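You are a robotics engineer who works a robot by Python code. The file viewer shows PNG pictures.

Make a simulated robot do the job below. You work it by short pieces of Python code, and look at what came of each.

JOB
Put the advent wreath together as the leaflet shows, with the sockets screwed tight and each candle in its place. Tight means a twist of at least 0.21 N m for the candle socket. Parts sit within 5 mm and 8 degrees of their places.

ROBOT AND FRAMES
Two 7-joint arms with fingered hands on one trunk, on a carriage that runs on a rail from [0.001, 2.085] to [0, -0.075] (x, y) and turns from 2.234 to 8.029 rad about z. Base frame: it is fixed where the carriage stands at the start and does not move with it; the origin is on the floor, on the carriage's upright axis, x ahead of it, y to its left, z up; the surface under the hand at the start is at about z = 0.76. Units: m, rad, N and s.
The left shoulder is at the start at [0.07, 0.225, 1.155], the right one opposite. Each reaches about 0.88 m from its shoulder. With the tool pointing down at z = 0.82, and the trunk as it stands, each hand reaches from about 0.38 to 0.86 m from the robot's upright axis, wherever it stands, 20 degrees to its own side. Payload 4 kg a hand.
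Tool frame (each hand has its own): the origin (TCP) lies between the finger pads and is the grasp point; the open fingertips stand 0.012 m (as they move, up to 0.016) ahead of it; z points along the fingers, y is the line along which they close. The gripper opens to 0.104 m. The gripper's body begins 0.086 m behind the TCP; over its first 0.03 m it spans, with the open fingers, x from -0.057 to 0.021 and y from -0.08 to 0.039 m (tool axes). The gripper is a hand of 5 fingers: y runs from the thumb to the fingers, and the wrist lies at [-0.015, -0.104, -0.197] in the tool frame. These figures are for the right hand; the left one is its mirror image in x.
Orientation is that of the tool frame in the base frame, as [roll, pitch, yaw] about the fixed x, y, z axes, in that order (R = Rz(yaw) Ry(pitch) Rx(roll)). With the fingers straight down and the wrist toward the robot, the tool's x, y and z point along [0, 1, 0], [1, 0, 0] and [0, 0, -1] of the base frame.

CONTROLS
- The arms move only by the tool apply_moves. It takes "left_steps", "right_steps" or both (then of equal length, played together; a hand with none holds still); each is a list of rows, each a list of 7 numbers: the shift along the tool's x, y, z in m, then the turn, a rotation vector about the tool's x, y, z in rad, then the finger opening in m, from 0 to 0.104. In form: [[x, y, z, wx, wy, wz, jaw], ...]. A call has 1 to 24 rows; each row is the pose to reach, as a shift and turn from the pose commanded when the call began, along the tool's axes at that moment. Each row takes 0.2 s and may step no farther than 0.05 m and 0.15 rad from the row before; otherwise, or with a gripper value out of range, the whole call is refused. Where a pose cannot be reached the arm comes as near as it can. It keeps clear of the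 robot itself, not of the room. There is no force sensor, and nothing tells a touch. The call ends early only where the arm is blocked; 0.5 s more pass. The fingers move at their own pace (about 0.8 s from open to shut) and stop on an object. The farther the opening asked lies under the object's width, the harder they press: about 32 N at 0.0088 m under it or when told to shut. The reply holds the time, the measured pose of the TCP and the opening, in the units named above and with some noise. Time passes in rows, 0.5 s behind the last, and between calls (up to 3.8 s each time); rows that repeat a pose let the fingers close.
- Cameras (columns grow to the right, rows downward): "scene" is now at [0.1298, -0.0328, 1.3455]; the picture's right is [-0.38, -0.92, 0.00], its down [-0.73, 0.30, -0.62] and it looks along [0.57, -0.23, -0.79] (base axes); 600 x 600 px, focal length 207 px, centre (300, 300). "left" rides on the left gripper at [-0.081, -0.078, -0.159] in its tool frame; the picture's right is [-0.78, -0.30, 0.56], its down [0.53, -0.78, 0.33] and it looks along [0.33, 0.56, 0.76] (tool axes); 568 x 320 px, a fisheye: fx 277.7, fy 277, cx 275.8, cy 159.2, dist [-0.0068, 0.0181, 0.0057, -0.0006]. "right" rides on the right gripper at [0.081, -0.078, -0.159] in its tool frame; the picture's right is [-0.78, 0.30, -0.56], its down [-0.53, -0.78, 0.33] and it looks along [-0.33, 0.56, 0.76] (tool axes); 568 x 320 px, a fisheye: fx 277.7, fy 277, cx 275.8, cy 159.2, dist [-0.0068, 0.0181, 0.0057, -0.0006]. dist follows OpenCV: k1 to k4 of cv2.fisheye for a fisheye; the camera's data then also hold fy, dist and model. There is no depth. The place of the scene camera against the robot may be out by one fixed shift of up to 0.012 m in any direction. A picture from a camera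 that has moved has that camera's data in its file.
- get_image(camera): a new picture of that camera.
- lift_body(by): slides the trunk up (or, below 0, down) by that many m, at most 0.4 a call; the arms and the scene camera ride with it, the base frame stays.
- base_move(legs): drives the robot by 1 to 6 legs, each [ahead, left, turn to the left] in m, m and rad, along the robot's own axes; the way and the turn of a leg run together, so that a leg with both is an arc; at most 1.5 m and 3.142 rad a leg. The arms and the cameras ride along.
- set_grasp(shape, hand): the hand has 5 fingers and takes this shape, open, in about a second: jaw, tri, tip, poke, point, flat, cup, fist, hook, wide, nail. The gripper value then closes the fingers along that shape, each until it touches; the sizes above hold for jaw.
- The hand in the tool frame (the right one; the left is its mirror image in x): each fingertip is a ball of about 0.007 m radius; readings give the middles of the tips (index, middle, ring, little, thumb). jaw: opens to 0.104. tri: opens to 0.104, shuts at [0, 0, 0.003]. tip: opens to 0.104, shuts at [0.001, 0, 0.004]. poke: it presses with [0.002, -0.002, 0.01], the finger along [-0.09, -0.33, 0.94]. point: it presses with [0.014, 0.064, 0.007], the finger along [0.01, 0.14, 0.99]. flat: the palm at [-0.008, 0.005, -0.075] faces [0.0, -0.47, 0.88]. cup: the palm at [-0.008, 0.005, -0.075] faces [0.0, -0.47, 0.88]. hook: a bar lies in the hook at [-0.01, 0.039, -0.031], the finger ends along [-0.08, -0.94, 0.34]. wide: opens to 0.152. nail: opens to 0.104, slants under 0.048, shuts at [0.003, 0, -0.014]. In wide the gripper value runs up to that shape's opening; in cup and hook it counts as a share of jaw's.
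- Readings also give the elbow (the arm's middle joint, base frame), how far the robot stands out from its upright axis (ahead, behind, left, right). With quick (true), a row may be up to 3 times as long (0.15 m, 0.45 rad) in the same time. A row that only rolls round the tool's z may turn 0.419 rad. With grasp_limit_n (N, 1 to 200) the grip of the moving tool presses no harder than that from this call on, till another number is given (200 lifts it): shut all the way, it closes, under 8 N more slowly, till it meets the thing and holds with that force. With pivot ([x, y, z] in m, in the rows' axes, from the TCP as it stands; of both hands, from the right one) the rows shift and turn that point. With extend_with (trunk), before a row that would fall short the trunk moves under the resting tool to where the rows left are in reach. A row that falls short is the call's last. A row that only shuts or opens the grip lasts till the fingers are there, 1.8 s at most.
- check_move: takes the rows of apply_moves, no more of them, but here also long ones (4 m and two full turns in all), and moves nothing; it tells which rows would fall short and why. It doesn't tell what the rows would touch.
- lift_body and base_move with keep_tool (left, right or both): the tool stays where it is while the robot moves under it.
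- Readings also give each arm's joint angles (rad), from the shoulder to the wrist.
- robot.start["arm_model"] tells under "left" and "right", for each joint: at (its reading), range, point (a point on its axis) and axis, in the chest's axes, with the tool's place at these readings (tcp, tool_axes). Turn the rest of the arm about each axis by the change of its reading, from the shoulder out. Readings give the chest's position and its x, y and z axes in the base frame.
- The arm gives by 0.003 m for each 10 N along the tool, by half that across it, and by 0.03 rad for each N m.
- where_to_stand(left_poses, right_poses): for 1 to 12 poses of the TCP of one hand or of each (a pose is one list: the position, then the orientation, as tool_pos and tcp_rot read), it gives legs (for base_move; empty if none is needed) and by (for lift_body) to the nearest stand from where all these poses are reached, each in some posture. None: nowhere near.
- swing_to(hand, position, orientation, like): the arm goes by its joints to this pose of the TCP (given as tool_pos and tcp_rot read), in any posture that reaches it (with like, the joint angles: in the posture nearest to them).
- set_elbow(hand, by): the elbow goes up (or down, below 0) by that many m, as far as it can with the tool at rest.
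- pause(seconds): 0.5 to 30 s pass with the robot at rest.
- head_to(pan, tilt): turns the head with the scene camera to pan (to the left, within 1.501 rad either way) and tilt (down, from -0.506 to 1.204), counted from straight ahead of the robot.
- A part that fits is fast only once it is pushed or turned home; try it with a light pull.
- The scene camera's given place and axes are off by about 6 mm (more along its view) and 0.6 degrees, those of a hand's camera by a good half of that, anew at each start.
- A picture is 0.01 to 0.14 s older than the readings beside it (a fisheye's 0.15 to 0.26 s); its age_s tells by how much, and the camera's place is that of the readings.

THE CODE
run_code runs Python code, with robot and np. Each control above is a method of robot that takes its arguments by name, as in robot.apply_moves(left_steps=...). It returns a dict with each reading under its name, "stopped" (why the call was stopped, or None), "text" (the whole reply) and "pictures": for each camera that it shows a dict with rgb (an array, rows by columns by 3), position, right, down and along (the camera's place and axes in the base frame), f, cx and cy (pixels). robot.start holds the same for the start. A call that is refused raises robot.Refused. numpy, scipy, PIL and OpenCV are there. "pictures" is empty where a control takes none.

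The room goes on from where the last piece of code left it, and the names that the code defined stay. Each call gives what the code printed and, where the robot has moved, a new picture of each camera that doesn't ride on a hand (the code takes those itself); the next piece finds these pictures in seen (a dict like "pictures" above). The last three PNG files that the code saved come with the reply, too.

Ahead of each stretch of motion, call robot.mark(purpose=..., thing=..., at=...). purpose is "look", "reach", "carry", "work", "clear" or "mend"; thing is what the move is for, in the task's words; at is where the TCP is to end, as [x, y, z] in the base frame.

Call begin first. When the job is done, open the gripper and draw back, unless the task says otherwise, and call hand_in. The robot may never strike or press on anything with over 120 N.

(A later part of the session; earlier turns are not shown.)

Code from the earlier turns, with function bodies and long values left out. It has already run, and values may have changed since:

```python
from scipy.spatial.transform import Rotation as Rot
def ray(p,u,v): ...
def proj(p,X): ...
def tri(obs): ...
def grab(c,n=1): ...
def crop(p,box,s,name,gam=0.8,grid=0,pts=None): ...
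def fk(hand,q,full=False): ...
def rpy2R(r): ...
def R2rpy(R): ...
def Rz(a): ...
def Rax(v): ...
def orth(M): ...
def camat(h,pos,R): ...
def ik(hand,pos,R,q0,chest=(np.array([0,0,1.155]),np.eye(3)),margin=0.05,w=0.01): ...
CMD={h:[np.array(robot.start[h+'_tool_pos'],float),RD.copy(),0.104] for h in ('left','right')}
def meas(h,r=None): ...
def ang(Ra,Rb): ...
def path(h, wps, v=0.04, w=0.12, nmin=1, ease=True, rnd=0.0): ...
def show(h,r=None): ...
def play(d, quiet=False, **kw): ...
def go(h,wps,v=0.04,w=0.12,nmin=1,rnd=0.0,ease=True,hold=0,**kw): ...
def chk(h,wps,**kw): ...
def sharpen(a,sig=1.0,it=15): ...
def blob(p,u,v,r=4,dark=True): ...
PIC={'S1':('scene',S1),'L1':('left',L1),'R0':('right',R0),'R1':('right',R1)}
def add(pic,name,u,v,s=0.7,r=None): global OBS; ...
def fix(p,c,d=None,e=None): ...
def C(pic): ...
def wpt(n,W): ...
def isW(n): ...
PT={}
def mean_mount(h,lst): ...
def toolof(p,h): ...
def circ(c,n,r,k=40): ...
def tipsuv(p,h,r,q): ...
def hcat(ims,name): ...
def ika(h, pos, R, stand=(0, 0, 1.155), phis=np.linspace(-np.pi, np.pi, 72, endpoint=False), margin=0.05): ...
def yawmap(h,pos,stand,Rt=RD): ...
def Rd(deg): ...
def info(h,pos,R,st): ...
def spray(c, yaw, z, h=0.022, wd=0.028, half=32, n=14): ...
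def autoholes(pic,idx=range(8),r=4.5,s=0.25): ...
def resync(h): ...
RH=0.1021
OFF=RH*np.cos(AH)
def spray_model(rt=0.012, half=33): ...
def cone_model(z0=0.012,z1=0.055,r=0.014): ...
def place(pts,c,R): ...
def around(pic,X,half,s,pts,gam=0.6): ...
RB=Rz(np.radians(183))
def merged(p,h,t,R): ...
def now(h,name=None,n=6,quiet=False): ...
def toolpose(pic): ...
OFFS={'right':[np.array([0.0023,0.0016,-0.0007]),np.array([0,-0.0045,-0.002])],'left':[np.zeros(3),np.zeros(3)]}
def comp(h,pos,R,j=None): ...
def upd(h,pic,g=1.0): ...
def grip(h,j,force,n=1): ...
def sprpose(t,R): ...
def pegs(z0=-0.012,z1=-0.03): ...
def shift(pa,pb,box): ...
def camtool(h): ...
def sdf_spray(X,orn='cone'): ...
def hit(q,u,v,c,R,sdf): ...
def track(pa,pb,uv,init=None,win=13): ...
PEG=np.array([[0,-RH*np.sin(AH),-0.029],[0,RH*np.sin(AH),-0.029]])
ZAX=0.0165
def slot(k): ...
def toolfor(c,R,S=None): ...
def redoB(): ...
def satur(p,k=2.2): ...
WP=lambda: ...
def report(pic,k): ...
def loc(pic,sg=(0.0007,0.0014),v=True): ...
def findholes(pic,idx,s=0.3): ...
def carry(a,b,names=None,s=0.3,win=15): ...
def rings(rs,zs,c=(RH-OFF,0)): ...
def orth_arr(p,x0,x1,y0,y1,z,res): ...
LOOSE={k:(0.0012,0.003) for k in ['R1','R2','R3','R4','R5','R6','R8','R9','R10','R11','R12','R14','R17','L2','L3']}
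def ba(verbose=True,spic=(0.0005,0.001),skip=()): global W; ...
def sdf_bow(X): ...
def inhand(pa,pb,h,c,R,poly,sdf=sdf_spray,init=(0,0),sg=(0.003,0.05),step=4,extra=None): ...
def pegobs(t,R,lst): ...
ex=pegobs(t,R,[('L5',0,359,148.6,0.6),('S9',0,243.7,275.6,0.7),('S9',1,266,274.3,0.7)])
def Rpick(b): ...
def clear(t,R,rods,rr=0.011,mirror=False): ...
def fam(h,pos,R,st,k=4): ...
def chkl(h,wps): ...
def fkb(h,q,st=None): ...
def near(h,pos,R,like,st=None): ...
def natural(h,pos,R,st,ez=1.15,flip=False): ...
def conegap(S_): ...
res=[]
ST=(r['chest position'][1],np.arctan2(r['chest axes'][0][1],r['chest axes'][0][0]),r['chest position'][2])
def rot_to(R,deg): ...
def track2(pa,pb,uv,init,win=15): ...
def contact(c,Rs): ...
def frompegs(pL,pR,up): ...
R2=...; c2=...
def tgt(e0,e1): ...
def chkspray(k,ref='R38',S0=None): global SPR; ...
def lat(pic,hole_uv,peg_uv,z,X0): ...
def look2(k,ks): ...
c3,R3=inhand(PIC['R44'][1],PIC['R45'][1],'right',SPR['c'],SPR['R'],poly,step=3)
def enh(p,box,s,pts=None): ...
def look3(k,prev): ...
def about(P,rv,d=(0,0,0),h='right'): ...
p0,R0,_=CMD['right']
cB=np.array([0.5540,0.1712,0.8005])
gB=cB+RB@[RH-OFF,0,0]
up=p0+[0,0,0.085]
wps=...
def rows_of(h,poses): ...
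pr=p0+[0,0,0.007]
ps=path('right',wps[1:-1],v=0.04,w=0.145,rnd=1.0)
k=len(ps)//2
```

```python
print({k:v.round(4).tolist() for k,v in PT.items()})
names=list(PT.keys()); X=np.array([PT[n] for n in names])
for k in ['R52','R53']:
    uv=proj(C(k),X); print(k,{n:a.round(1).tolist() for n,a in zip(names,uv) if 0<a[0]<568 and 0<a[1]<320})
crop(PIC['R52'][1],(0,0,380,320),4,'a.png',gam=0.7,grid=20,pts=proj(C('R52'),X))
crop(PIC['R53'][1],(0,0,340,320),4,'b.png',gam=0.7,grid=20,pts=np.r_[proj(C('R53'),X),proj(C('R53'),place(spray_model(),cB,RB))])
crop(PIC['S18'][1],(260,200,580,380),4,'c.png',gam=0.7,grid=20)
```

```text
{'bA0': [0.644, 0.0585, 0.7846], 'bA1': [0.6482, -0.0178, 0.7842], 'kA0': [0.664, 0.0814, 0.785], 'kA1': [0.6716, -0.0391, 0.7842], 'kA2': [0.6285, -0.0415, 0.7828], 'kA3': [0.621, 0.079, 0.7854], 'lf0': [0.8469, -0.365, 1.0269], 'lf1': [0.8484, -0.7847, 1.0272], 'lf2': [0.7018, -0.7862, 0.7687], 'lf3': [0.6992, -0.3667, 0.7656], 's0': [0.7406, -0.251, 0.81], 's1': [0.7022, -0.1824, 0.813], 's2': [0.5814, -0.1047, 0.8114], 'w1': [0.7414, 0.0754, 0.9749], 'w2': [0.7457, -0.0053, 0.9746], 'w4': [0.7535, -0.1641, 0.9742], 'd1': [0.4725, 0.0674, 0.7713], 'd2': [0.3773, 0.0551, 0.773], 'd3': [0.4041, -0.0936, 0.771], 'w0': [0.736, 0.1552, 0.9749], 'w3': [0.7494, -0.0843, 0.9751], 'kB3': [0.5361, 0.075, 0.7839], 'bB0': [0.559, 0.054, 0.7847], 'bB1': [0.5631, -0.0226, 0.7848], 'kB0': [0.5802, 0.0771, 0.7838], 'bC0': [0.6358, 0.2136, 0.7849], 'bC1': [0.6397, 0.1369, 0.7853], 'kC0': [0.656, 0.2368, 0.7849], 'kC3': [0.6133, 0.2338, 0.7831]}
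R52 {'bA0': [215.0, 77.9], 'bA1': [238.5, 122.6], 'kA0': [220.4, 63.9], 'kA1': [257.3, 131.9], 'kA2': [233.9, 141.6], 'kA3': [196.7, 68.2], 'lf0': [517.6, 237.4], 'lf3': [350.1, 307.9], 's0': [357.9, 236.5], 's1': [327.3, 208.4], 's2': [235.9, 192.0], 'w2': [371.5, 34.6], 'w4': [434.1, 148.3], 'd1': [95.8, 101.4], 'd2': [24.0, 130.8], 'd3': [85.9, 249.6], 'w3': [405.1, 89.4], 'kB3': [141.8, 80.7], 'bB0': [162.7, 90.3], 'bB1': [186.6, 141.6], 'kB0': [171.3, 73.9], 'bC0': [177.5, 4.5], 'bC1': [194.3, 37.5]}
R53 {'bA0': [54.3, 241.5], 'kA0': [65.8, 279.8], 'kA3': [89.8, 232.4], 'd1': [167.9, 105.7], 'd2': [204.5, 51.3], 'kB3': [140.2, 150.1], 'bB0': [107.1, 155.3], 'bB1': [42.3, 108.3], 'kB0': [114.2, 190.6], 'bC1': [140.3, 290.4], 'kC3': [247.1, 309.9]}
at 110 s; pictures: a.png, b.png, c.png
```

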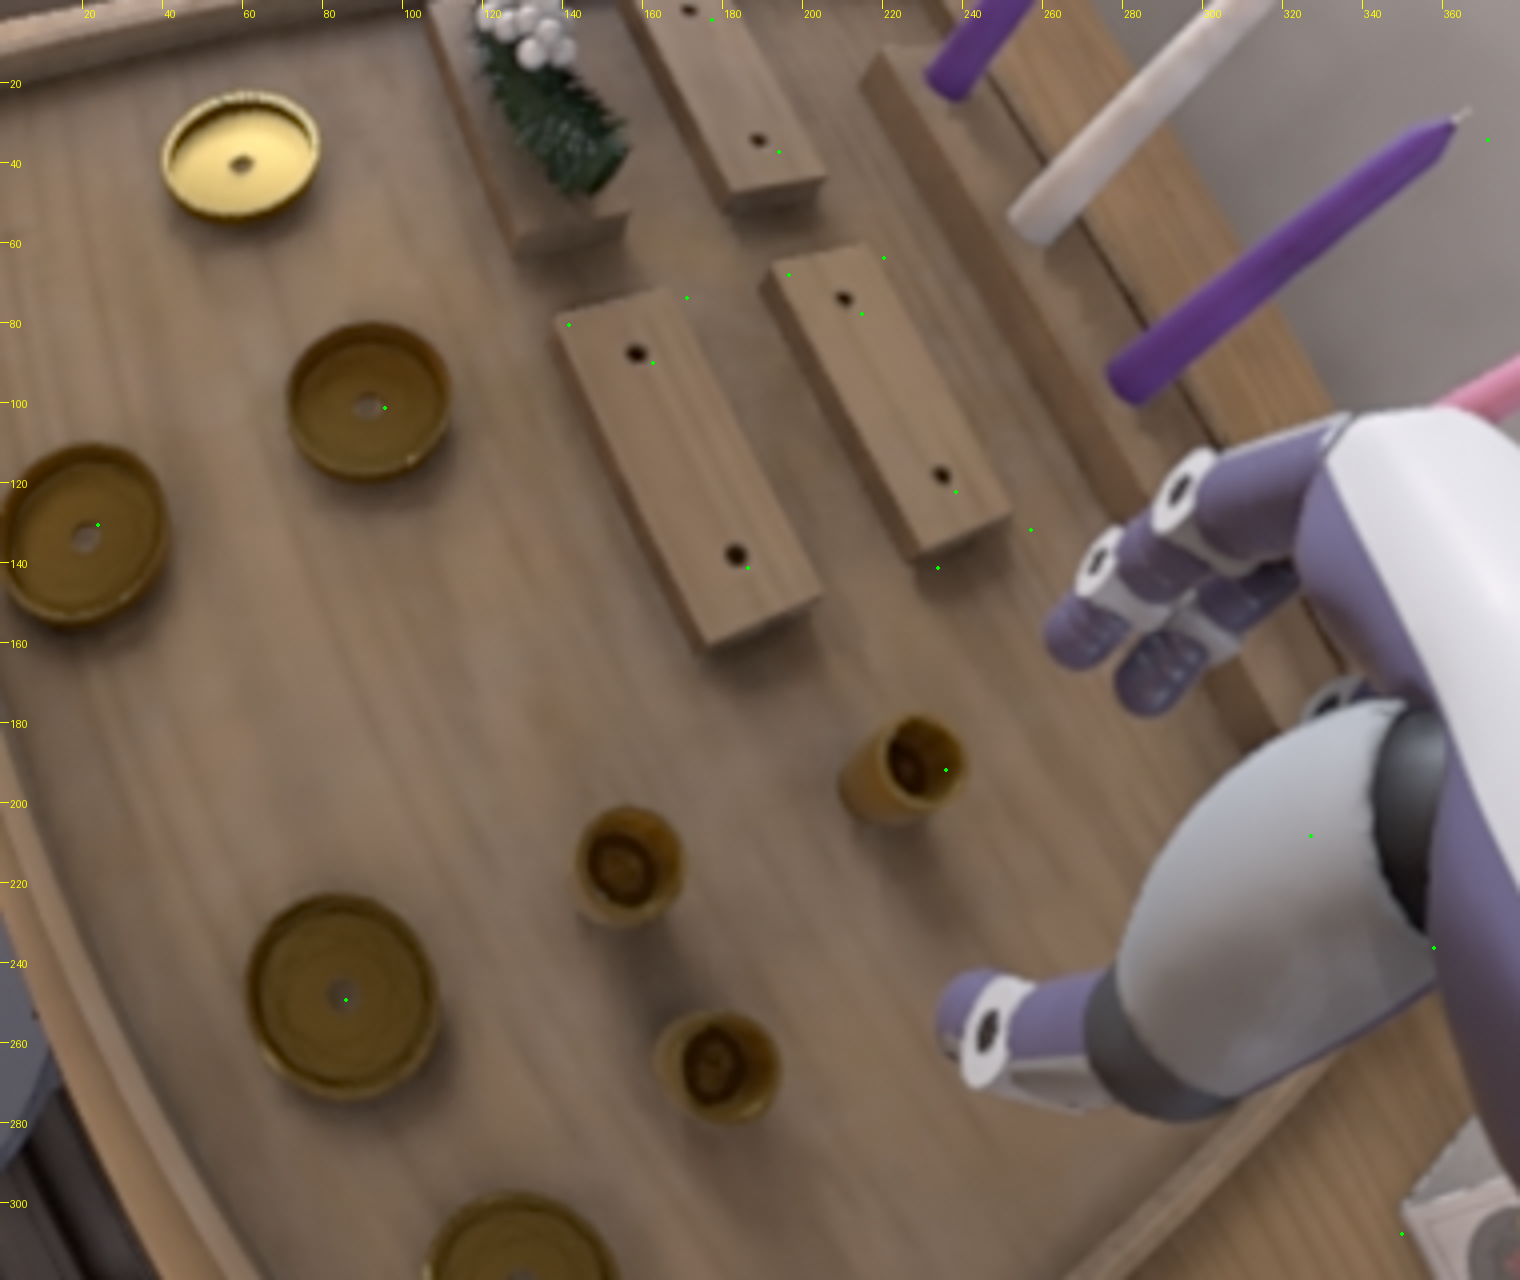

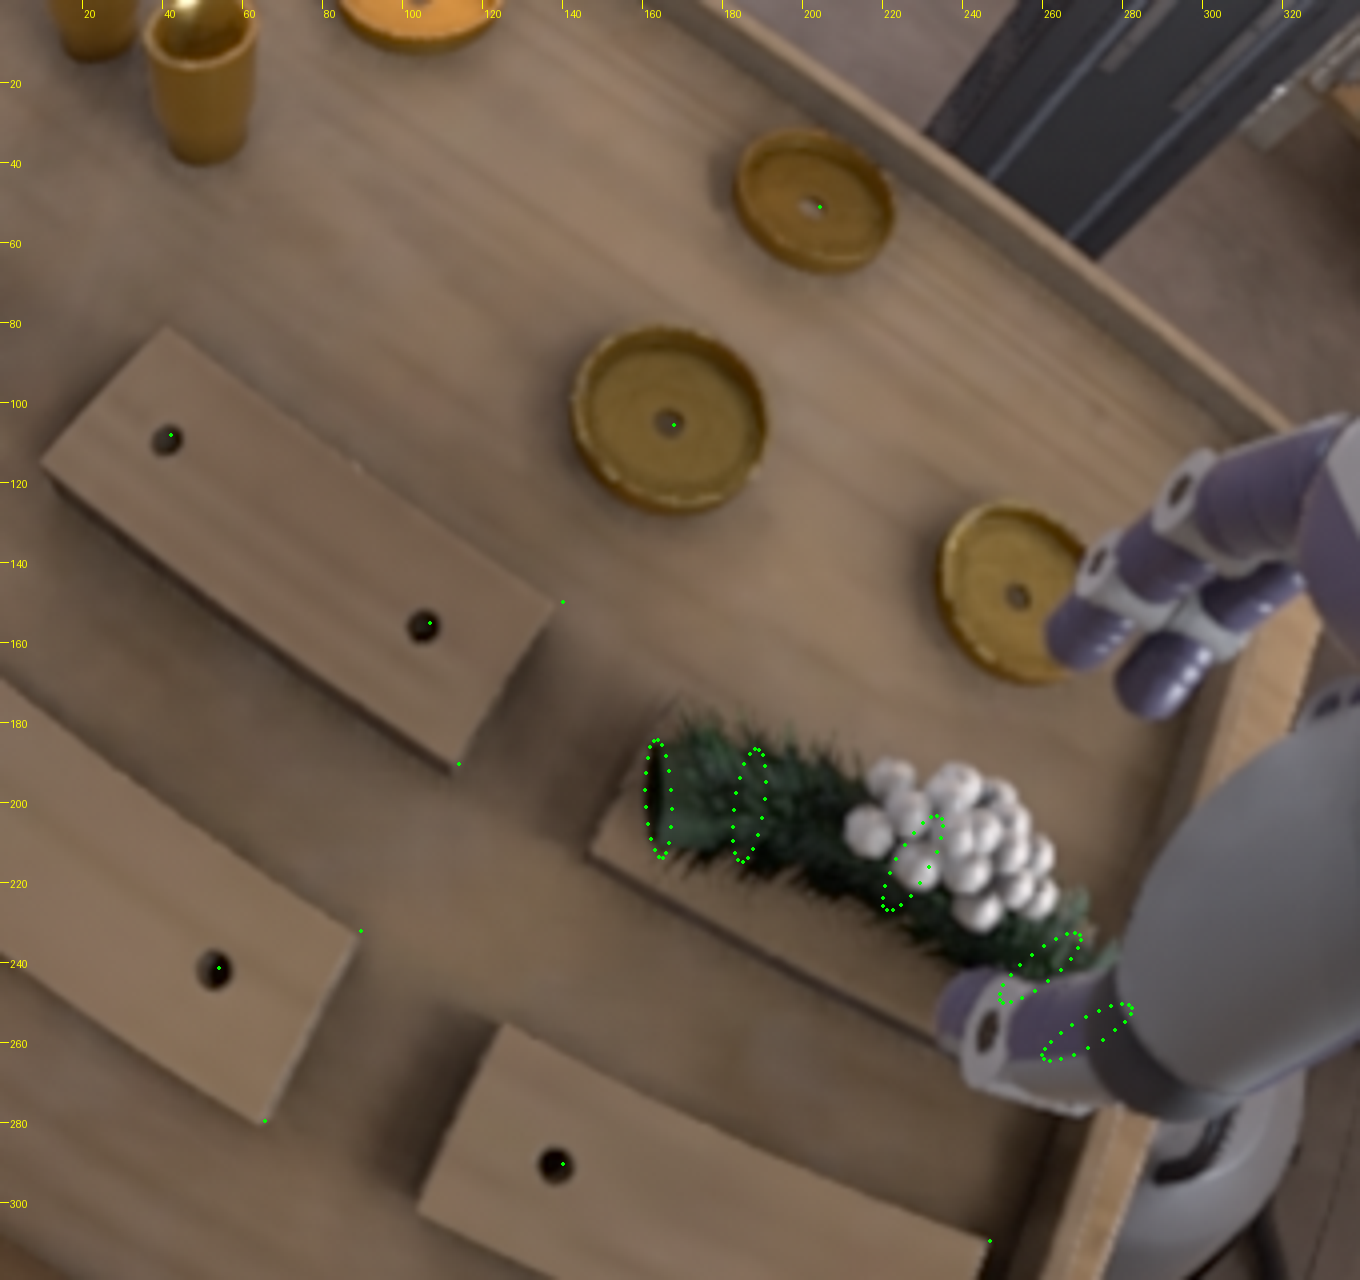

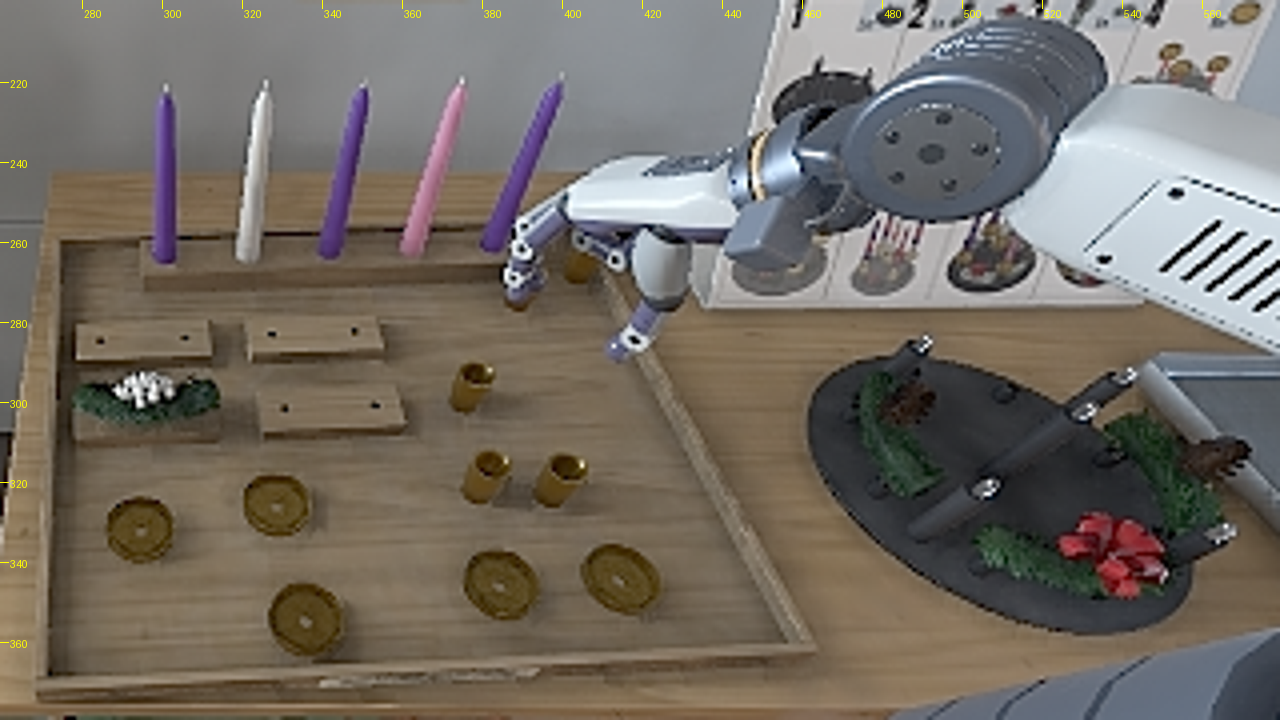

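```python
LOOSE['R52']=(0.004,0.02)
for n,u_,v_ in [('bA0',210.3,74),('bA1',234.7,118),('bB0',158.3,87.5),('bB1',183.3,138),('bC0',171.5,2),('bC1',188.8,34.3)]: add('R52',n,u_,v_,0.5,r=3.5 if v_>5 else None)
for n,u_,v_ in [('d1',91.3,101),('d2',20.7,133.8),('d3',85,247.7),('d0',59.7,40.2),('w2',366.5,27),('s2',231,190),('s3',157.6,215.8),('s4',181.3,266.3)]: add('R52',n,u_,v_,0.7)
for n,u_,v_ in [('bA0',53,241.8),('bB0',105.2,155.8),('bB1',41.2,109.2),('bC1',138.3,290.8)]: add('R53',n,u_,v_,0.3,r=6)
for n,u_,v_ in [('d1',166.6,105),('d2',202.3,51.2),('d0',253.8,148.5),('s3',49.7,7.5)]: add('R53',n,u_,v_,0.5)
for n,u_,v_ in [('d0',294.7,332.3),('d1',328.6,326.2),('d2',335.8,354.8),('d3',384.3,345.7),('d4',414,344.8),('s2',379,293),('s3',382.3,315),('s4',401.3,316.3),('bB0',330.5,301.4),('bB1',353.2,300.6),('bA0',327.3,282.8),('bA1',348,282),('bC0',284.3,284.4),('bC1',305.6,283.7),('pc',530.6,301.3),('p1',506.8,321),('p0',491,284.6),('p3',541.8,293),('p2',566.2,332)]: add('S18',n,u_,v_,0.6)
ba(2)
add_=None
t,R=toolpose('R53'); print(t); upd('right','R53')
ims=[around('R53',cB,70,6,place(spray_model(),cB,RB)),around('L12',cB,42,10,place(spray_model(),cB,RB))]; hcat(ims,'a.png')
```

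```text
cost 171.9 nobs 337
scene [ -1.3   4.4   8.6  -4.2  -7.7 -14.9] sd [1.6 2.3 1.2 3.1 2.1 1.2]
left [ 1.9  4.5  5.5 -3.6  4.3  5. ] sd [1.1 1.2 1.2 2.4 2.2 1.9]
right [ 4.4  3.2  0.4 -3.8  3.1 -4.7] sd [0.5 0.4 0.5 1.  1.  0.8]
W [ 0.5048 -0.5177  2.9019  0.1021  0.3842  0.7813  0.102   0.8414  0.8614] deg [166.2665  22.0157] sd [0.2 0.2 1.1 0.1 0.5 0.7 0.2 0.7 0.7]
bA0 [0.6443 0.0585 0.7832] [0.2 0.2 0.7]
bA1 [ 0.6484 -0.0178  0.7832] [0.3 0.2 0.7]
bB0 [0.5594 0.0539 0.7836] [0.3 0.3 0.8]
bB1 [ 0.5634 -0.0223  0.7835] [0.3 0.3 0.7]
bC0 [0.6361 0.2132 0.7837] [0.4 0.4 0.8]
bC1 [0.64   0.1365 0.7841] [0.3 0.4 0.8]
d0 [0.4498 0.1729 0.7719] [0.8 0.7 1.4]
d1 [0.4724 0.0667 0.7709] [0.5 0.4 1. ]
d2 [0.3773 0.0537 0.7714] [0.7 0.5 1.1]
d3 [ 0.4049 -0.0927  0.7715] [0.7 0.7 1.4]
kA0 [0.6646 0.0811 0.7842] [0.4 0.4 0.9]
kA1 [ 0.6719 -0.039   0.7832] [0.8 0.5 1.4]
kA2 [ 0.6288 -0.0415  0.7818] [0.6 0.5 1.3]
kA3 [0.6214 0.0789 0.784 ] [0.4 0.4 0.9]
kB0 [0.5796 0.077  0.7842] [0.6 0.4 1.3]
kB3 [0.5364 0.0747 0.7829] [0.5 0.4 1.3]
kC0 [0.6563 0.2364 0.7838] [0.7 0.5 1.3]
kC3 [0.6134 0.2334 0.7823] [0.7 0.5 1.5]
lf0 [ 0.8472 -0.3653  1.026 ] [2.1 0.8 1.2]
lf1 [ 0.8499 -0.7851  1.0262] [7.2 3.6 2.1]
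lf2 [ 0.7027 -0.7866  0.7675] [2.3 2.3 2.2]
lf3 [ 0.6995 -0.3669  0.7647] [1.  0.8 1.6]
s2 [ 0.5771 -0.1055  0.8102] [2.8 0.9 4.5]
s3 [ 0.4882 -0.096   0.8063] [0.6 0.7 1.2]
s4 [ 0.4842 -0.1518  0.8112] [1.5 1.3 4.4]
w0 [0.7357 0.155  0.9739] [1.1 0.7 1. ]
w1 [0.7412 0.0754 0.9738] [1.1 0.9 1.2]
w2 [ 0.7454 -0.005   0.9737] [1.1 0.8 1.1]
w3 [ 0.7494 -0.084   0.9741] [1.4 1.  1.2]
w4 [ 0.7539 -0.1641  0.973 ] [1.2 1.  1.3]
big [('R43', 'p0', array([0.6, 1.5]), 0.3429999999999999), ('R43', 'p3', array([-1.9, -1. ]), 0.3429999999999999)]
[0.5472 0.1733 0.8621]
offs [0.7 2.5 1.6] [-0.0015  0.0034 -0.0018]
at 110 s; pictures: a.png
```

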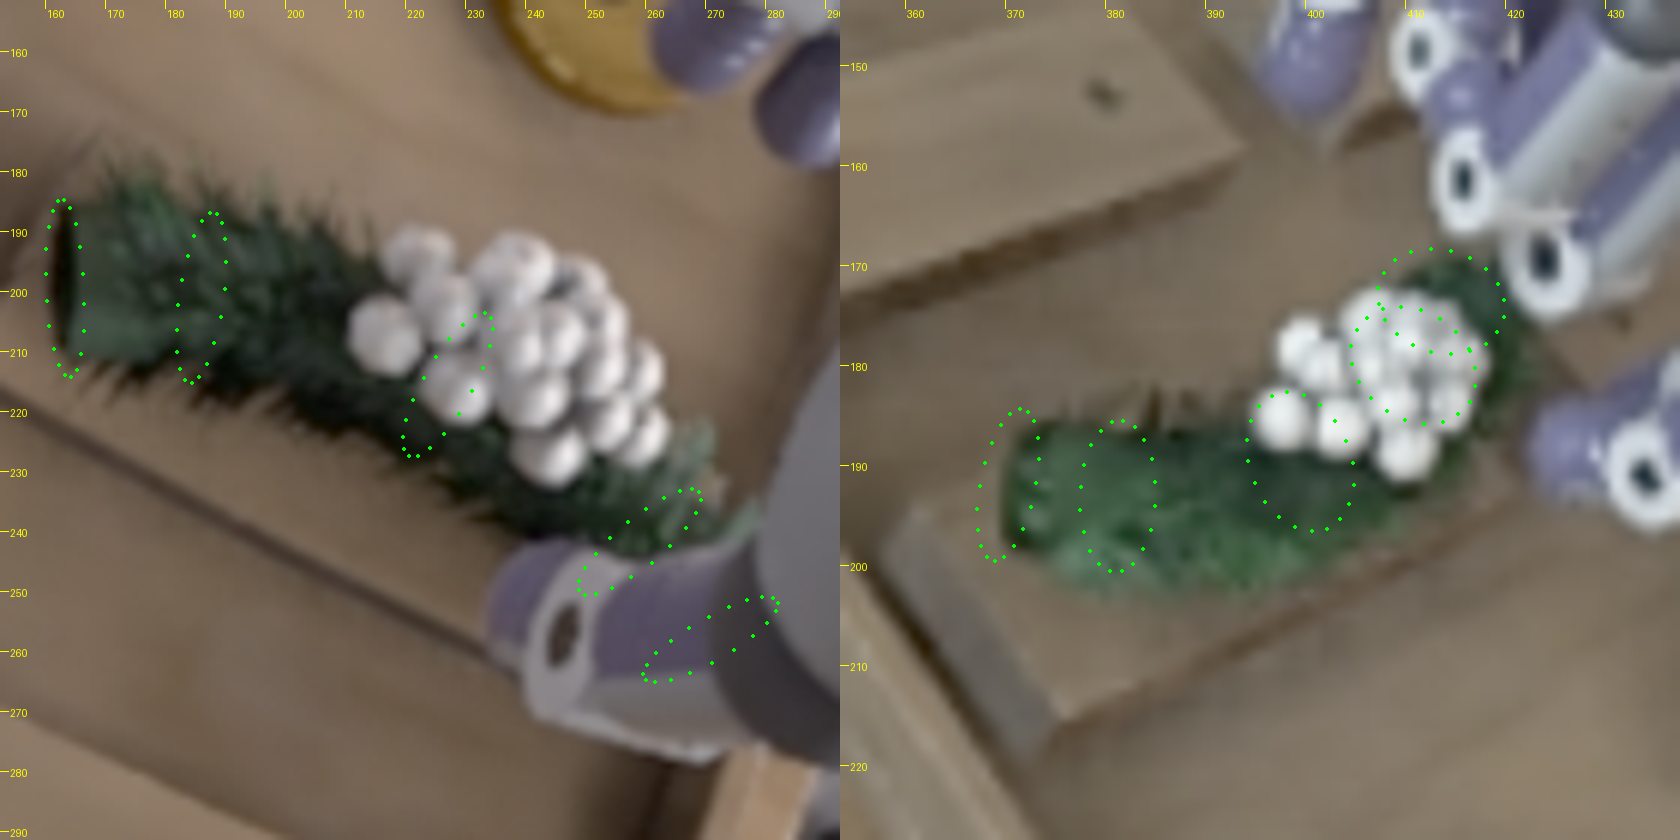

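```python
bD0=PT['bB0']+PT['bC0']-PT['bA0']; bD1=PT['bB1']+PT['bC1']-PT['bA1']; cB=(bD0+bD1)/2; cB[2]=0.800; gB=cB+RB@[RH-OFF,0,0]; print(bD0,bD1,gB)
OFFS['right'][0][2]=0.0003
gT=gB+[0,0,0.0015]
go('right',[comp('right',gT,Rd(183),0.056)],v=0.02,hold=1)
now('right','R54',n=8); carry('R53','R54'); loc('R54'); print(toolpose('R54')[0]-gT)
now('left','L13',n=6)
hcat([around('R54',cB,90,4,place(spray_model(),cB,RB)),around('L13',cB,45,8,place(spray_model(),cB,RB))],'a.png')
```

```text
[0.5512 0.2086 0.784 ] [0.555  0.132  0.7844] [0.5457 0.1699 0.8   ]
right t 111.5 pos [0.5476 0.1688 0.8007] err mm [ 2.6  1.4 -0.5] rot err [-0.004  0.001 -0.004] gap 0.0556 q [1.438, 0.482, -1.847, 1.154, 2.129, -1.592, -2.224] stopped None
right R54 tool [0.547  0.169  0.8016] err mm [2.  1.6 0.4] rot [-0.004  -0.0004 -0.0038]
R54 PD [ 1.9 -1.8 -1.5 -0.2 -0.2  0.3] res [[-0.6, -0.7], [0.5, -0.0], [-0.6, -0.1], [0.8, 0.2], [-0.0, 0.6]]
[ 0.0003 -0.001   0.0028]
left L13 tool [0.4995 0.4382 0.9582] err mm [-1.5 -0.4 -1.8] rot [-0.0002 -0.002   0.0006]
at 112 s; pictures: scene, a.png
```

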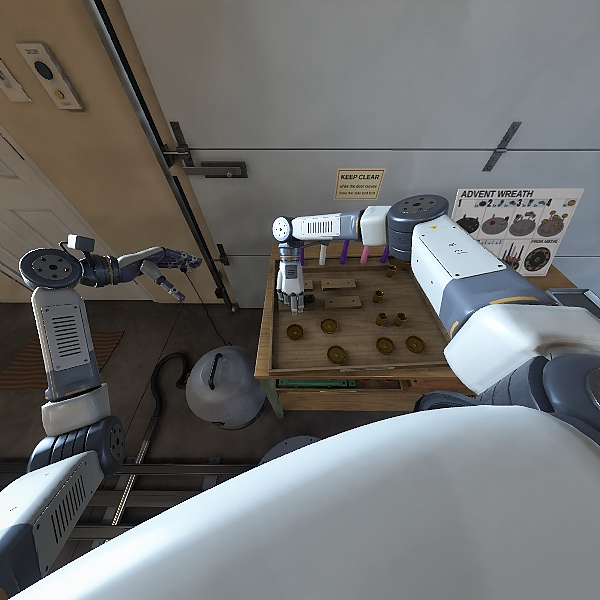

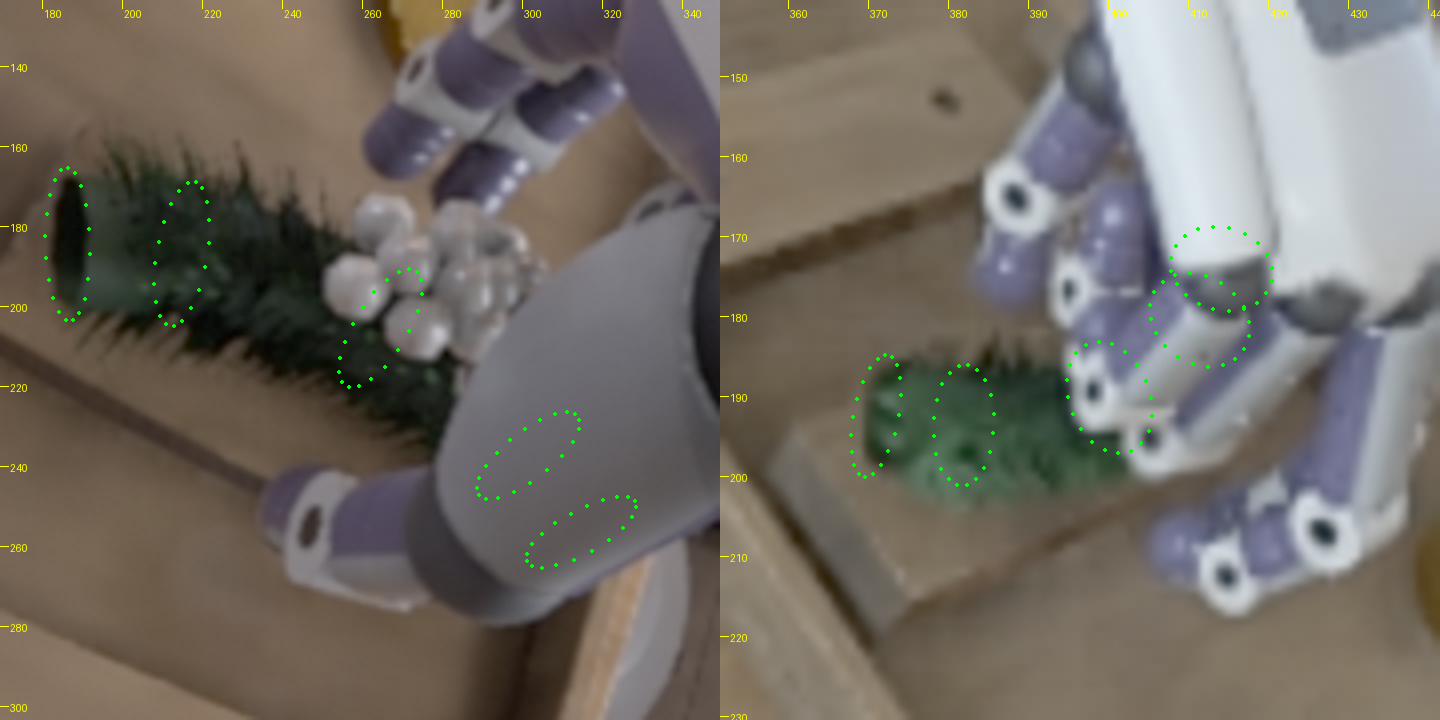

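```python
grip('right',0.0,25)
now('right','R55',n=8); carry('R54','R55'); loc('R55')
robot.mark(purpose='carry',thing='berry spray',at=[0.611,-0.544,0.80])
p,Rc,J=CMD['right']
go('right',[(p+[0,0,0.02],Rc,J),(p+[0,0,0.06],Rc,J)],v=0.015,hold=1)
now('right','R56',n=10); carry('R53','R56'); loc('R56'); now('left','L14',n=12); PIC['S20']=('scene',grab('scene',16))
t,R=toolpose('R54'); SPR={'c':R.T@(cB-t),'R':R.T@RB}; print(SPR)
t,R=toolpose('R56'); c,Rs=sprpose(t,R); M=np.r_[place(spray_model(),c,Rs),place(pegs(),c,Rs),[bD0,bD1]]
hcat([around('R56',c-[0,0,0.02],90,5,M),around('L14',c-[0,0,0.03],45,10,M)],'a.png')
```

```text
right t 113.4 pos [0.5478 0.1683 0.8011] err mm [ 2.8  0.9 -0.1] rot err [-0.004 -0.    -0.004] gap 0.0277 q [1.44, 0.483, -1.847, 1.155, 2.129, -1.592, -2.224] stopped None
[[0.0088, 0.0225, 0.004], [-0.0088, 0.021, 0.0042], [-0.025, -0.007, -0.0612], [-0.0361, -0.0083, -0.0667], [-0.0001, -0.0252, 0.0032]]
right R55 tool [0.5472 0.1686 0.8019] err mm [2.2 1.2 0.7] rot [-0.004  -0.0012 -0.0038]
R55 PD [ 1.  -0.9  0.2 -0.6 -0.2 -0.2] res [[-0.5, -0.7], [0.6, -0.0], [-0.4, -0.0], [0.8, 0.1], [-0.2, 0.8]]
right t 115.0 pos [0.5456 0.1695 0.8633] err mm [0.6 2.1 2.1] rot err [-0.004 -0.    -0.004] gap 0.027 q [1.527, 0.522, -1.81, 1.232, 2.162, -1.663, -2.152] stopped None
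right R56 tool [0.5449 0.1703 0.8625] err mm [-0.1  2.9  1.3] rot [-0.0042 -0.0015 -0.0039]
R56 PD [-2.1  0.3  0.7 -0.6 -0.1 -0.5] res [[-0.2, -0.2], [0.1, 0.1], [-0.1, 0.1], [-0.1, -0.3], [0.2, 0.5], [0.0, -0.0], [0.2, -0.1], [-0.1, 0.3]]
left L14 tool [0.4994 0.4381 0.9583] err mm [-1.6 -0.5 -1.7] rot [-0.0003 -0.0021  0.0006]
{'c': array([-0.001 , -0.0072,  0.0043]), 'R': array([[ 0.0023,  1.    ,  0.003 ],
       [ 1.    , -0.0023, -0.0038],
       [-0.0038,  0.0031, -1.    ]])}
at 115 s; pictures: scene, a.png
```

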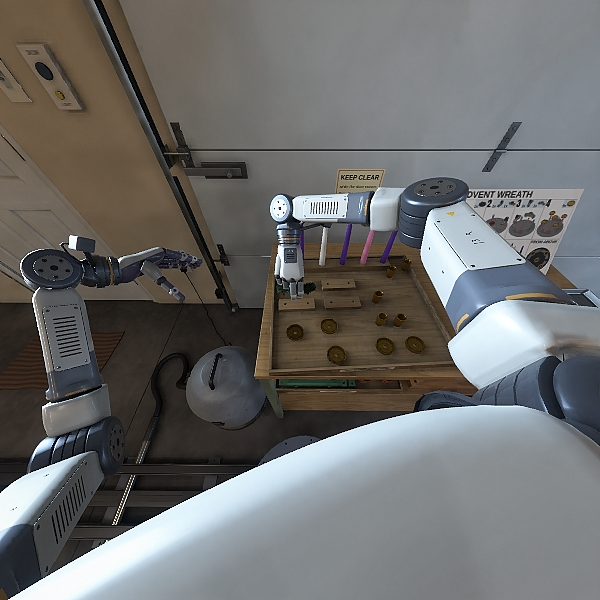

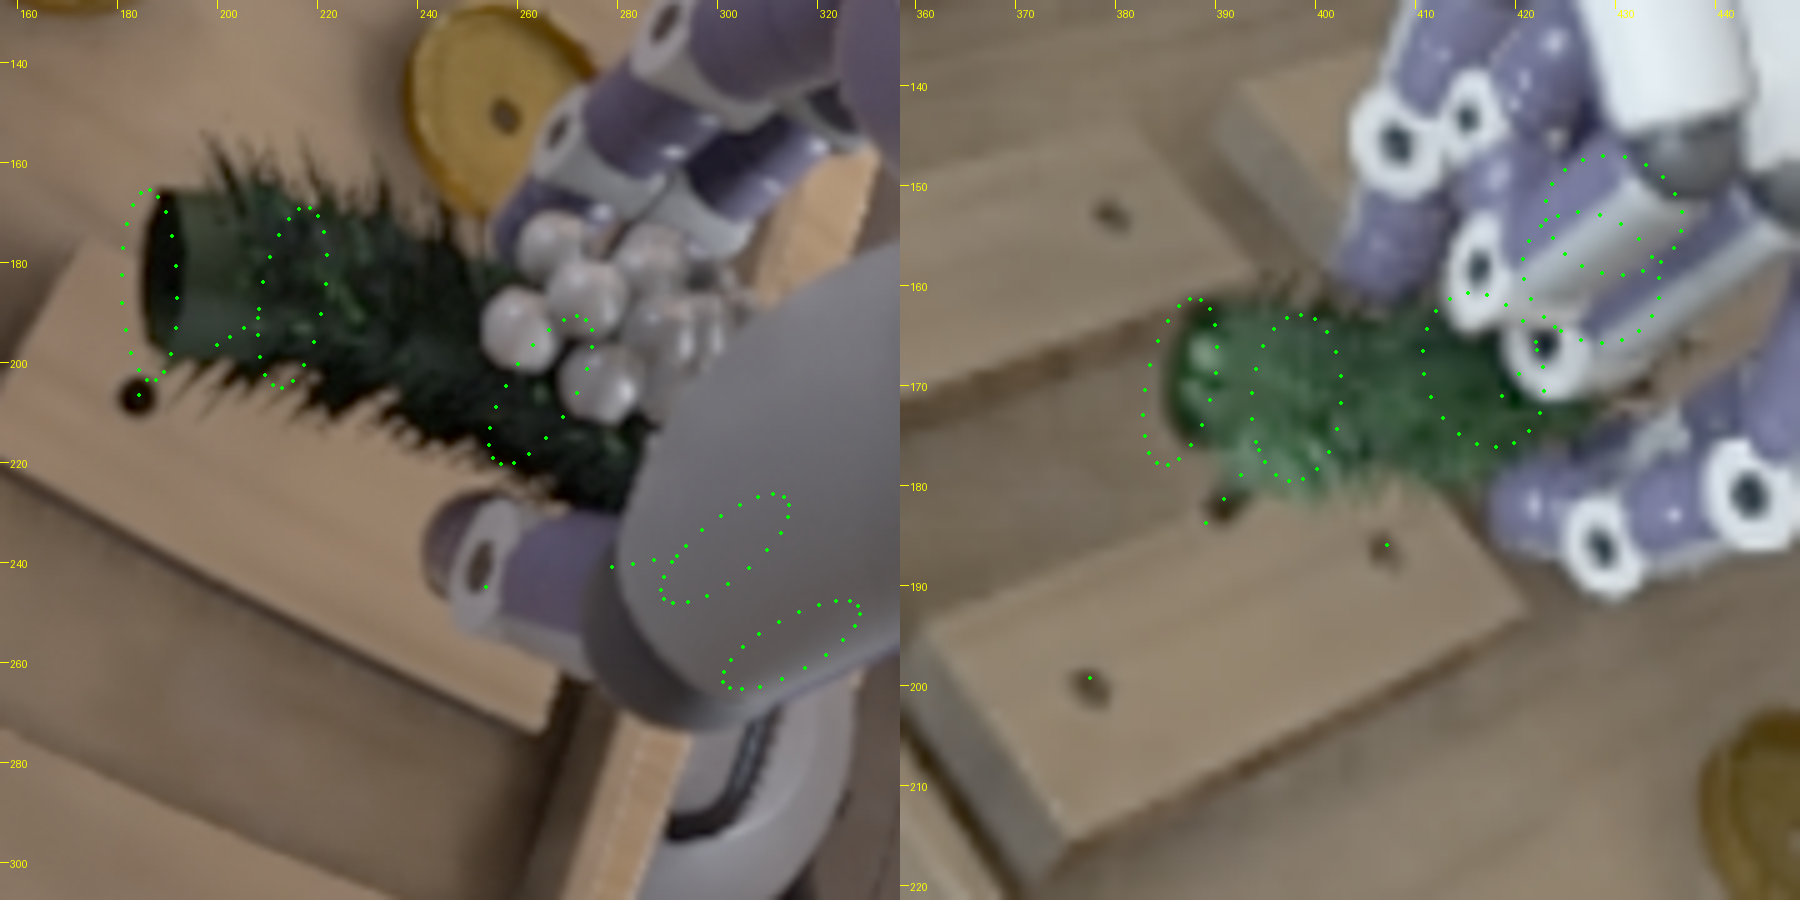

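```python
add('R56','bD1',183.8,206.8,0.3,r=5)
add('L14','bD0',377.5,200.4,0.4); add('L14','bD1',406.8,186.6,0.4); add('L14','bC0',379.5,153,0.4)
PT['bD0']=bD0.copy(); PT['bD1']=bD1.copy()
names=list(PT.keys()); X=np.array([PT[n] for n in names])
uv=proj(C('L14'),X); print({n:a.round(1).tolist() for n,a in zip(names,uv) if 0<a[0]<568 and 0<a[1]<320})
crop(PIC['L14'][1],(340,20,568,290),5,'a.png',gam=0.7,grid=10,pts=uv)
crop(PIC['S20'][1],(265,270,335,320),16,'b.png',gam=0.7,grid=5,pts=proj(C('S20'),np.r_[place(pegs(),c,Rs),[bD0,bD1]]))
```

```text
{'bA0': [404.9, 144.7], 'bA1': [425.2, 138.2], 'kA0': [392.3, 139.1], 'kA1': [424.3, 130.0], 'kA2': [436.1, 143.1], 'kA3': [405.2, 154.0], 'lf0': [479.0, 22.2], 'lf1': [519.8, 38.2], 'lf2': [514.4, 107.9], 'lf3': [474.0, 116.4], 's0': [455.2, 98.8], 's1': [452.8, 107.9], 's2': [470.2, 146.3], 'w1': [407.5, 38.9], 'w2': [430.5, 41.4], 'w4': [463.7, 46.2], 'd1': [449.4, 215.4], 'd2': [480.6, 253.7], 'd3': [503.5, 216.0], 'w0': [379.6, 36.9], 'w3': [448.9, 43.7], 'kB3': [431.4, 186.5], 'bB0': [430.9, 174.7], 'bB1': [449.8, 165.4], 'kB0': [418.1, 169.3], 'bC0': [349.6, 161.7], 'bC1': [379.9, 152.3], 'kC0': [333.2, 155.7], 'kC3': [346.5, 174.4], 'd0': [421.3, 246.4], 's3': [491.8, 177.1], 's4': [503.4, 171.5], 'bD0': [377.5, 199.3], 'bD1': [407.2, 186.0]}
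at 115 s; pictures: a.png, b.png
```

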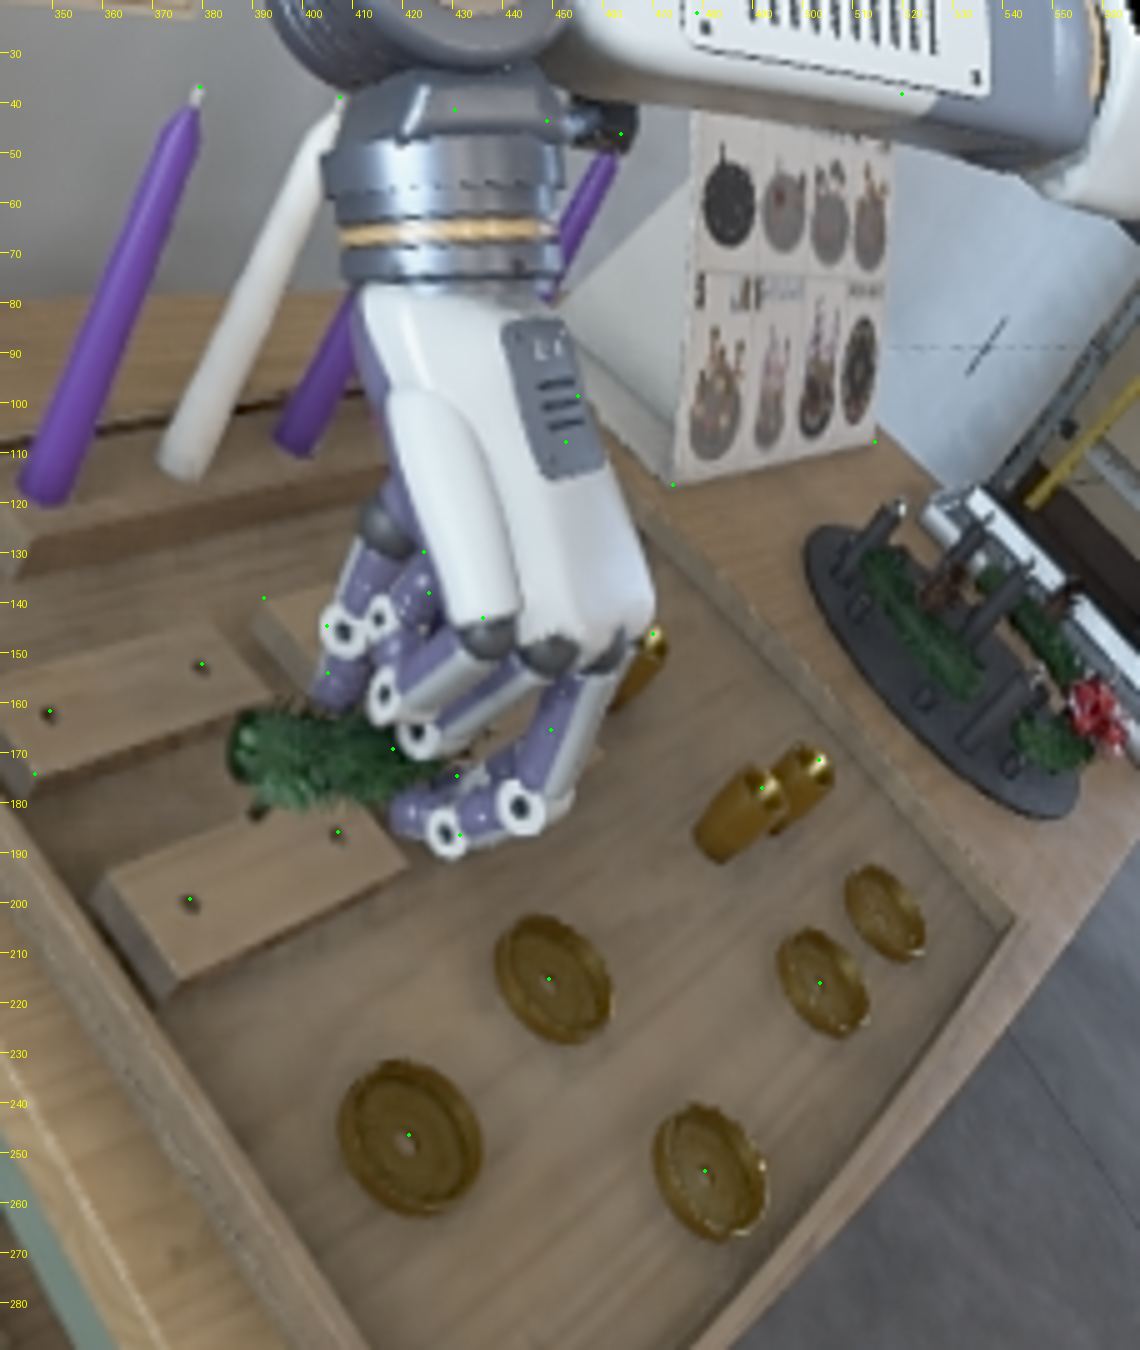

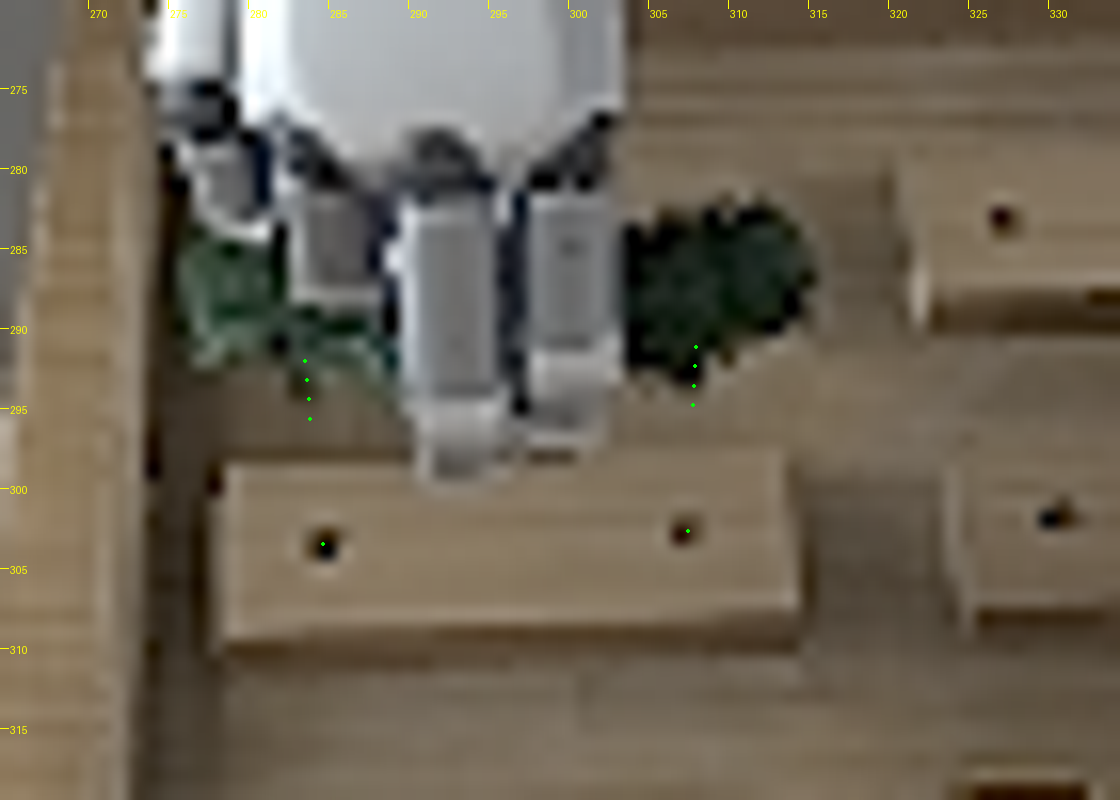

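```python
for n,u_,v_ in [('d0',420.8,247.8),('d1',449.3,216.5),('d2',481,254.7),('bC0',349.5,162.5),('bC1',379.5,153),('w0',379.4,37)]: add('L14',n,u_,v_,0.5)
for n,u_,v_ in [('bD0',284.8,303.6),('bD1',307.2,302.7),('bB0',330.4,301.6),('bA0',327.2,283.1)]: add('S20',n,u_,v_,0.3)
ba(1); print(PT['bD0'],PT['bD1'])
def sdf_b(X):
    c=X+[OFF,0,0]; r=np.hypot(c[...,0],c[...,1]); a=np.arctan2(c[...,1],c[...,0])
    d=np.maximum(np.hypot(r-RH,c[...,2])-0.011,(np.abs(a)-np.radians(32))*RH)
    e=(X-[RH-OFF,0,0.017])/[0.017,0.025,0.014]; return np.minimum(d,(np.linalg.norm(e,axis=-1)-1)*0.014)
cB=(PT['bD0']+PT['bD1'])/2; cB[2]+=ZAX; dv=PT['bD0']-PT['bD1']; RB=Rz(np.arctan2(dv[1],dv[0])+np.pi/2); print(cB,np.degrees(np.arctan2(dv[1],dv[0])))
t,R=toolpose('R54'); S54={'c':R.T@(cB-t),'R':R.T@RB}; print(t,S54['c'])
polyb=[(188,168),(215,168),(245,180),(262,175),(285,180),(296,195),(280,212),(272,225),(240,208),(205,198),(188,196)]
t,R=toolpose('R56'); pg=place(PEG,t+R@S54['c'],R@S54['R']); print(pg)
c2,R2=inhand(PIC['R54'][1],PIC['R56'][1],'right',S54['c'],S54['R'],polyb,sdf=sdf_b,step=3,init=(1,-2))
pg=place(PEG,t+R@c2,R@R2); print(pg,proj(C('L14'),pg),proj(C('S20'),pg))
ex=pegobs(t,R,[('L14',0,390.3,182.6,0.6),('S20',0,283.6,293.8,0.5),('S20',1,307.5,293.1,0.5)])
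c3,R3=inhand(PIC['R54'][1],PIC['R56'][1],'right',S54['c'],S54['R'],polyb,sdf=sdf_b,step=3,init=(1,-2),extra=ex)
pg3=place(PEG,t+R@c3,R@R3); print(pg3,proj(C('L14'),pg3),proj(C('S20'),pg3))
X,res=tri([(C('L14'),390.3,182.6),(C('S20'),283.6,293.8)])[:2]; print(X,res)
```

```text
cost 207.2 nobs 368
scene [ -1.1   4.5   8.6  -4.4  -7.8 -15. ] sd [1.6 2.2 1.2 3.1 2.1 1.2]
left [ 2.   4.2  5.8 -3.9  4.1  5.1] sd [1.  1.2 1.1 2.3 2.1 1.7]
right [ 4.4  2.9  0.4 -4.7  2.9 -4.6] sd [0.5 0.4 0.5 1.  0.9 0.8]
W [ 0.5048 -0.5177  2.9014  0.1021  0.3842  0.7813  0.102   0.8414  0.8614] deg [166.2352  22.0116] sd [0.2 0.2 1.  0.1 0.5 0.7 0.2 0.7 0.7]
big [('R43', 'p0', array([0.6, 1.5]), 0.3429999999999999), ('R43', 'p3', array([-1.9, -1. ]), 0.3429999999999999)]
[0.551  0.208  0.7827] [0.5554 0.1322 0.7835]
[0.5532 0.1701 0.7996] 93.33869039687997
[0.5462 0.169  0.804 ] [-0.0008 -0.0071  0.0044]
[[0.5506 0.2086 0.8274]
 [0.5551 0.1322 0.8274]]
Traceback (most recent call last):
  File "code107", line 12, in <module>
    c2,R2=inhand(PIC['R54'][1],PIC['R56'][1],'right',S54['c'],S54['R'],polyb,sdf=sdf_b,step=3,init=(1,-2))
          ~~~~~~^^^^^^^^^^^^^^^^^^^^^^^^^^^^^^^^^^^^^^^^^^^^^^^^^^^^^^^^^^^^^^^^^^^^^^^^^^^^^^^^^^^^^^^^^^
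  File "code47", line 10, in inhand
    q=camtool(h); m=np.zeros((320,568),np.uint8); cv2.fillPoly(m,[np.array(poly)],1); uv=[];X=[]
  File "code23", line 4, in camtool
    p={k:R0[k] for k in ['f','fy','cx','cy','dist','model']}; R=MNT[h][1]
         ~~^^^
IndexError: only integers, slices (`:`), ellipsis (`...`), numpy.newaxis (`None`) and integer or boolean arrays are valid indices
at 115 s; pictures: none, as the robot has not moved
```

```python
R0=PIC['R0'][1]
import types,builtins
G=globals(); used=set()
def cn(co):
    s=set(co.co_names)
    for k in co.co_consts:
        if isinstance(k,types.CodeType): s|=cn(k)
    return s
for k,f in list(G.items()):
    if isinstance(f,types.FunctionType) and f.__globals__ is G: used|={x for x in cn(f.__code__) if x in G and not isinstance(G[x],(types.FunctionType,types.ModuleType,type))}
print(sorted(used))
c2,R2=inhand(PIC['R54'][1],PIC['R56'][1],'right',S54['c'],S54['R'],polyb,sdf=sdf_b,step=3,init=(1,-2))
pg=place(PEG,t+R@c2,R@R2); print(pg,proj(C('L14'),pg),proj(C('S20'),pg))
ex=pegobs(t,R,[('L14',0,390.3,182.6,0.6),('S20',0,283.6,293.8,0.5),('S20',1,307.5,293.1,0.5)])
c3,R3=inhand(PIC['R54'][1],PIC['R56'][1],'right',S54['c'],S54['R'],polyb,sdf=sdf_b,step=3,init=(1,-2),extra=ex)
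pg3=place(PEG,t+R@c3,R@R3); print(pg3,proj(C('L14'),pg3),proj(C('S20'),pg3))
print(tri([(C('L14'),390.3,182.6),(C('S20'),283.6,293.8)]))
hcat([enh(PIC['L14'][1],(380,170,404,192),20),crop(PIC['R54'][1],(175,150,305,235),5,None,gam=0.5),crop(PIC['R56'][1],(175,150,305,235),5,None,gam=0.5)],'a.png')
```

```text
['AH', 'AM', 'CAM', 'CMD', 'DEL', 'HS', 'KP', 'LAST', 'LOOSE', 'MNT', 'OBS', 'OFF', 'OFFS', 'PD', 'PEG', 'PIC', 'PT', 'R', 'R0', 'RB', 'RD', 'RH', 'RT0', 'Rs0', 'SG', 'SPR', 'SPR0', 'ST', 'W', 'X', 'ZAX', 'fo5', 'hs', 'ok', 'oo', 'poly', 'q', 'r_', 'robot', 't', 'use', 'x']
n 218 rms px 0.38 dt mm [-0.5  0.6 -1.5] drot deg [ 0.6 -0.1  0.9] sd [0.2 0.4 0.5] [0.7 0.6 0.4] extra []
[[0.5509 0.2092 0.829 ]
 [0.5541 0.1328 0.8288]] [[389.5692 183.461 ]
 [419.4862 171.1613]] [[283.6067 294.9526]
 [307.5967 294.3094]]
n 218 rms px 0.39 dt mm [-0.5  0.3 -2. ] drot deg [ 0.8 -0.4  1.1] sd [0.2 0.3 0.5] [0.6 0.5 0.3] extra [-1.3  0.5 -0.1  1.8  0.1  2.2]
[[0.5514 0.2093 0.8297]
 [0.5544 0.1329 0.8291]] [[389.4992 182.926 ]
 [419.4256 170.968 ]] [[283.5596 294.6811]
 [307.5575 294.1972]]
(array([0.5514, 0.2093, 0.8324]), [array([ 0. , -0.8]), array([-0.1,  0.3])])
at 115 s; pictures: a.png
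```

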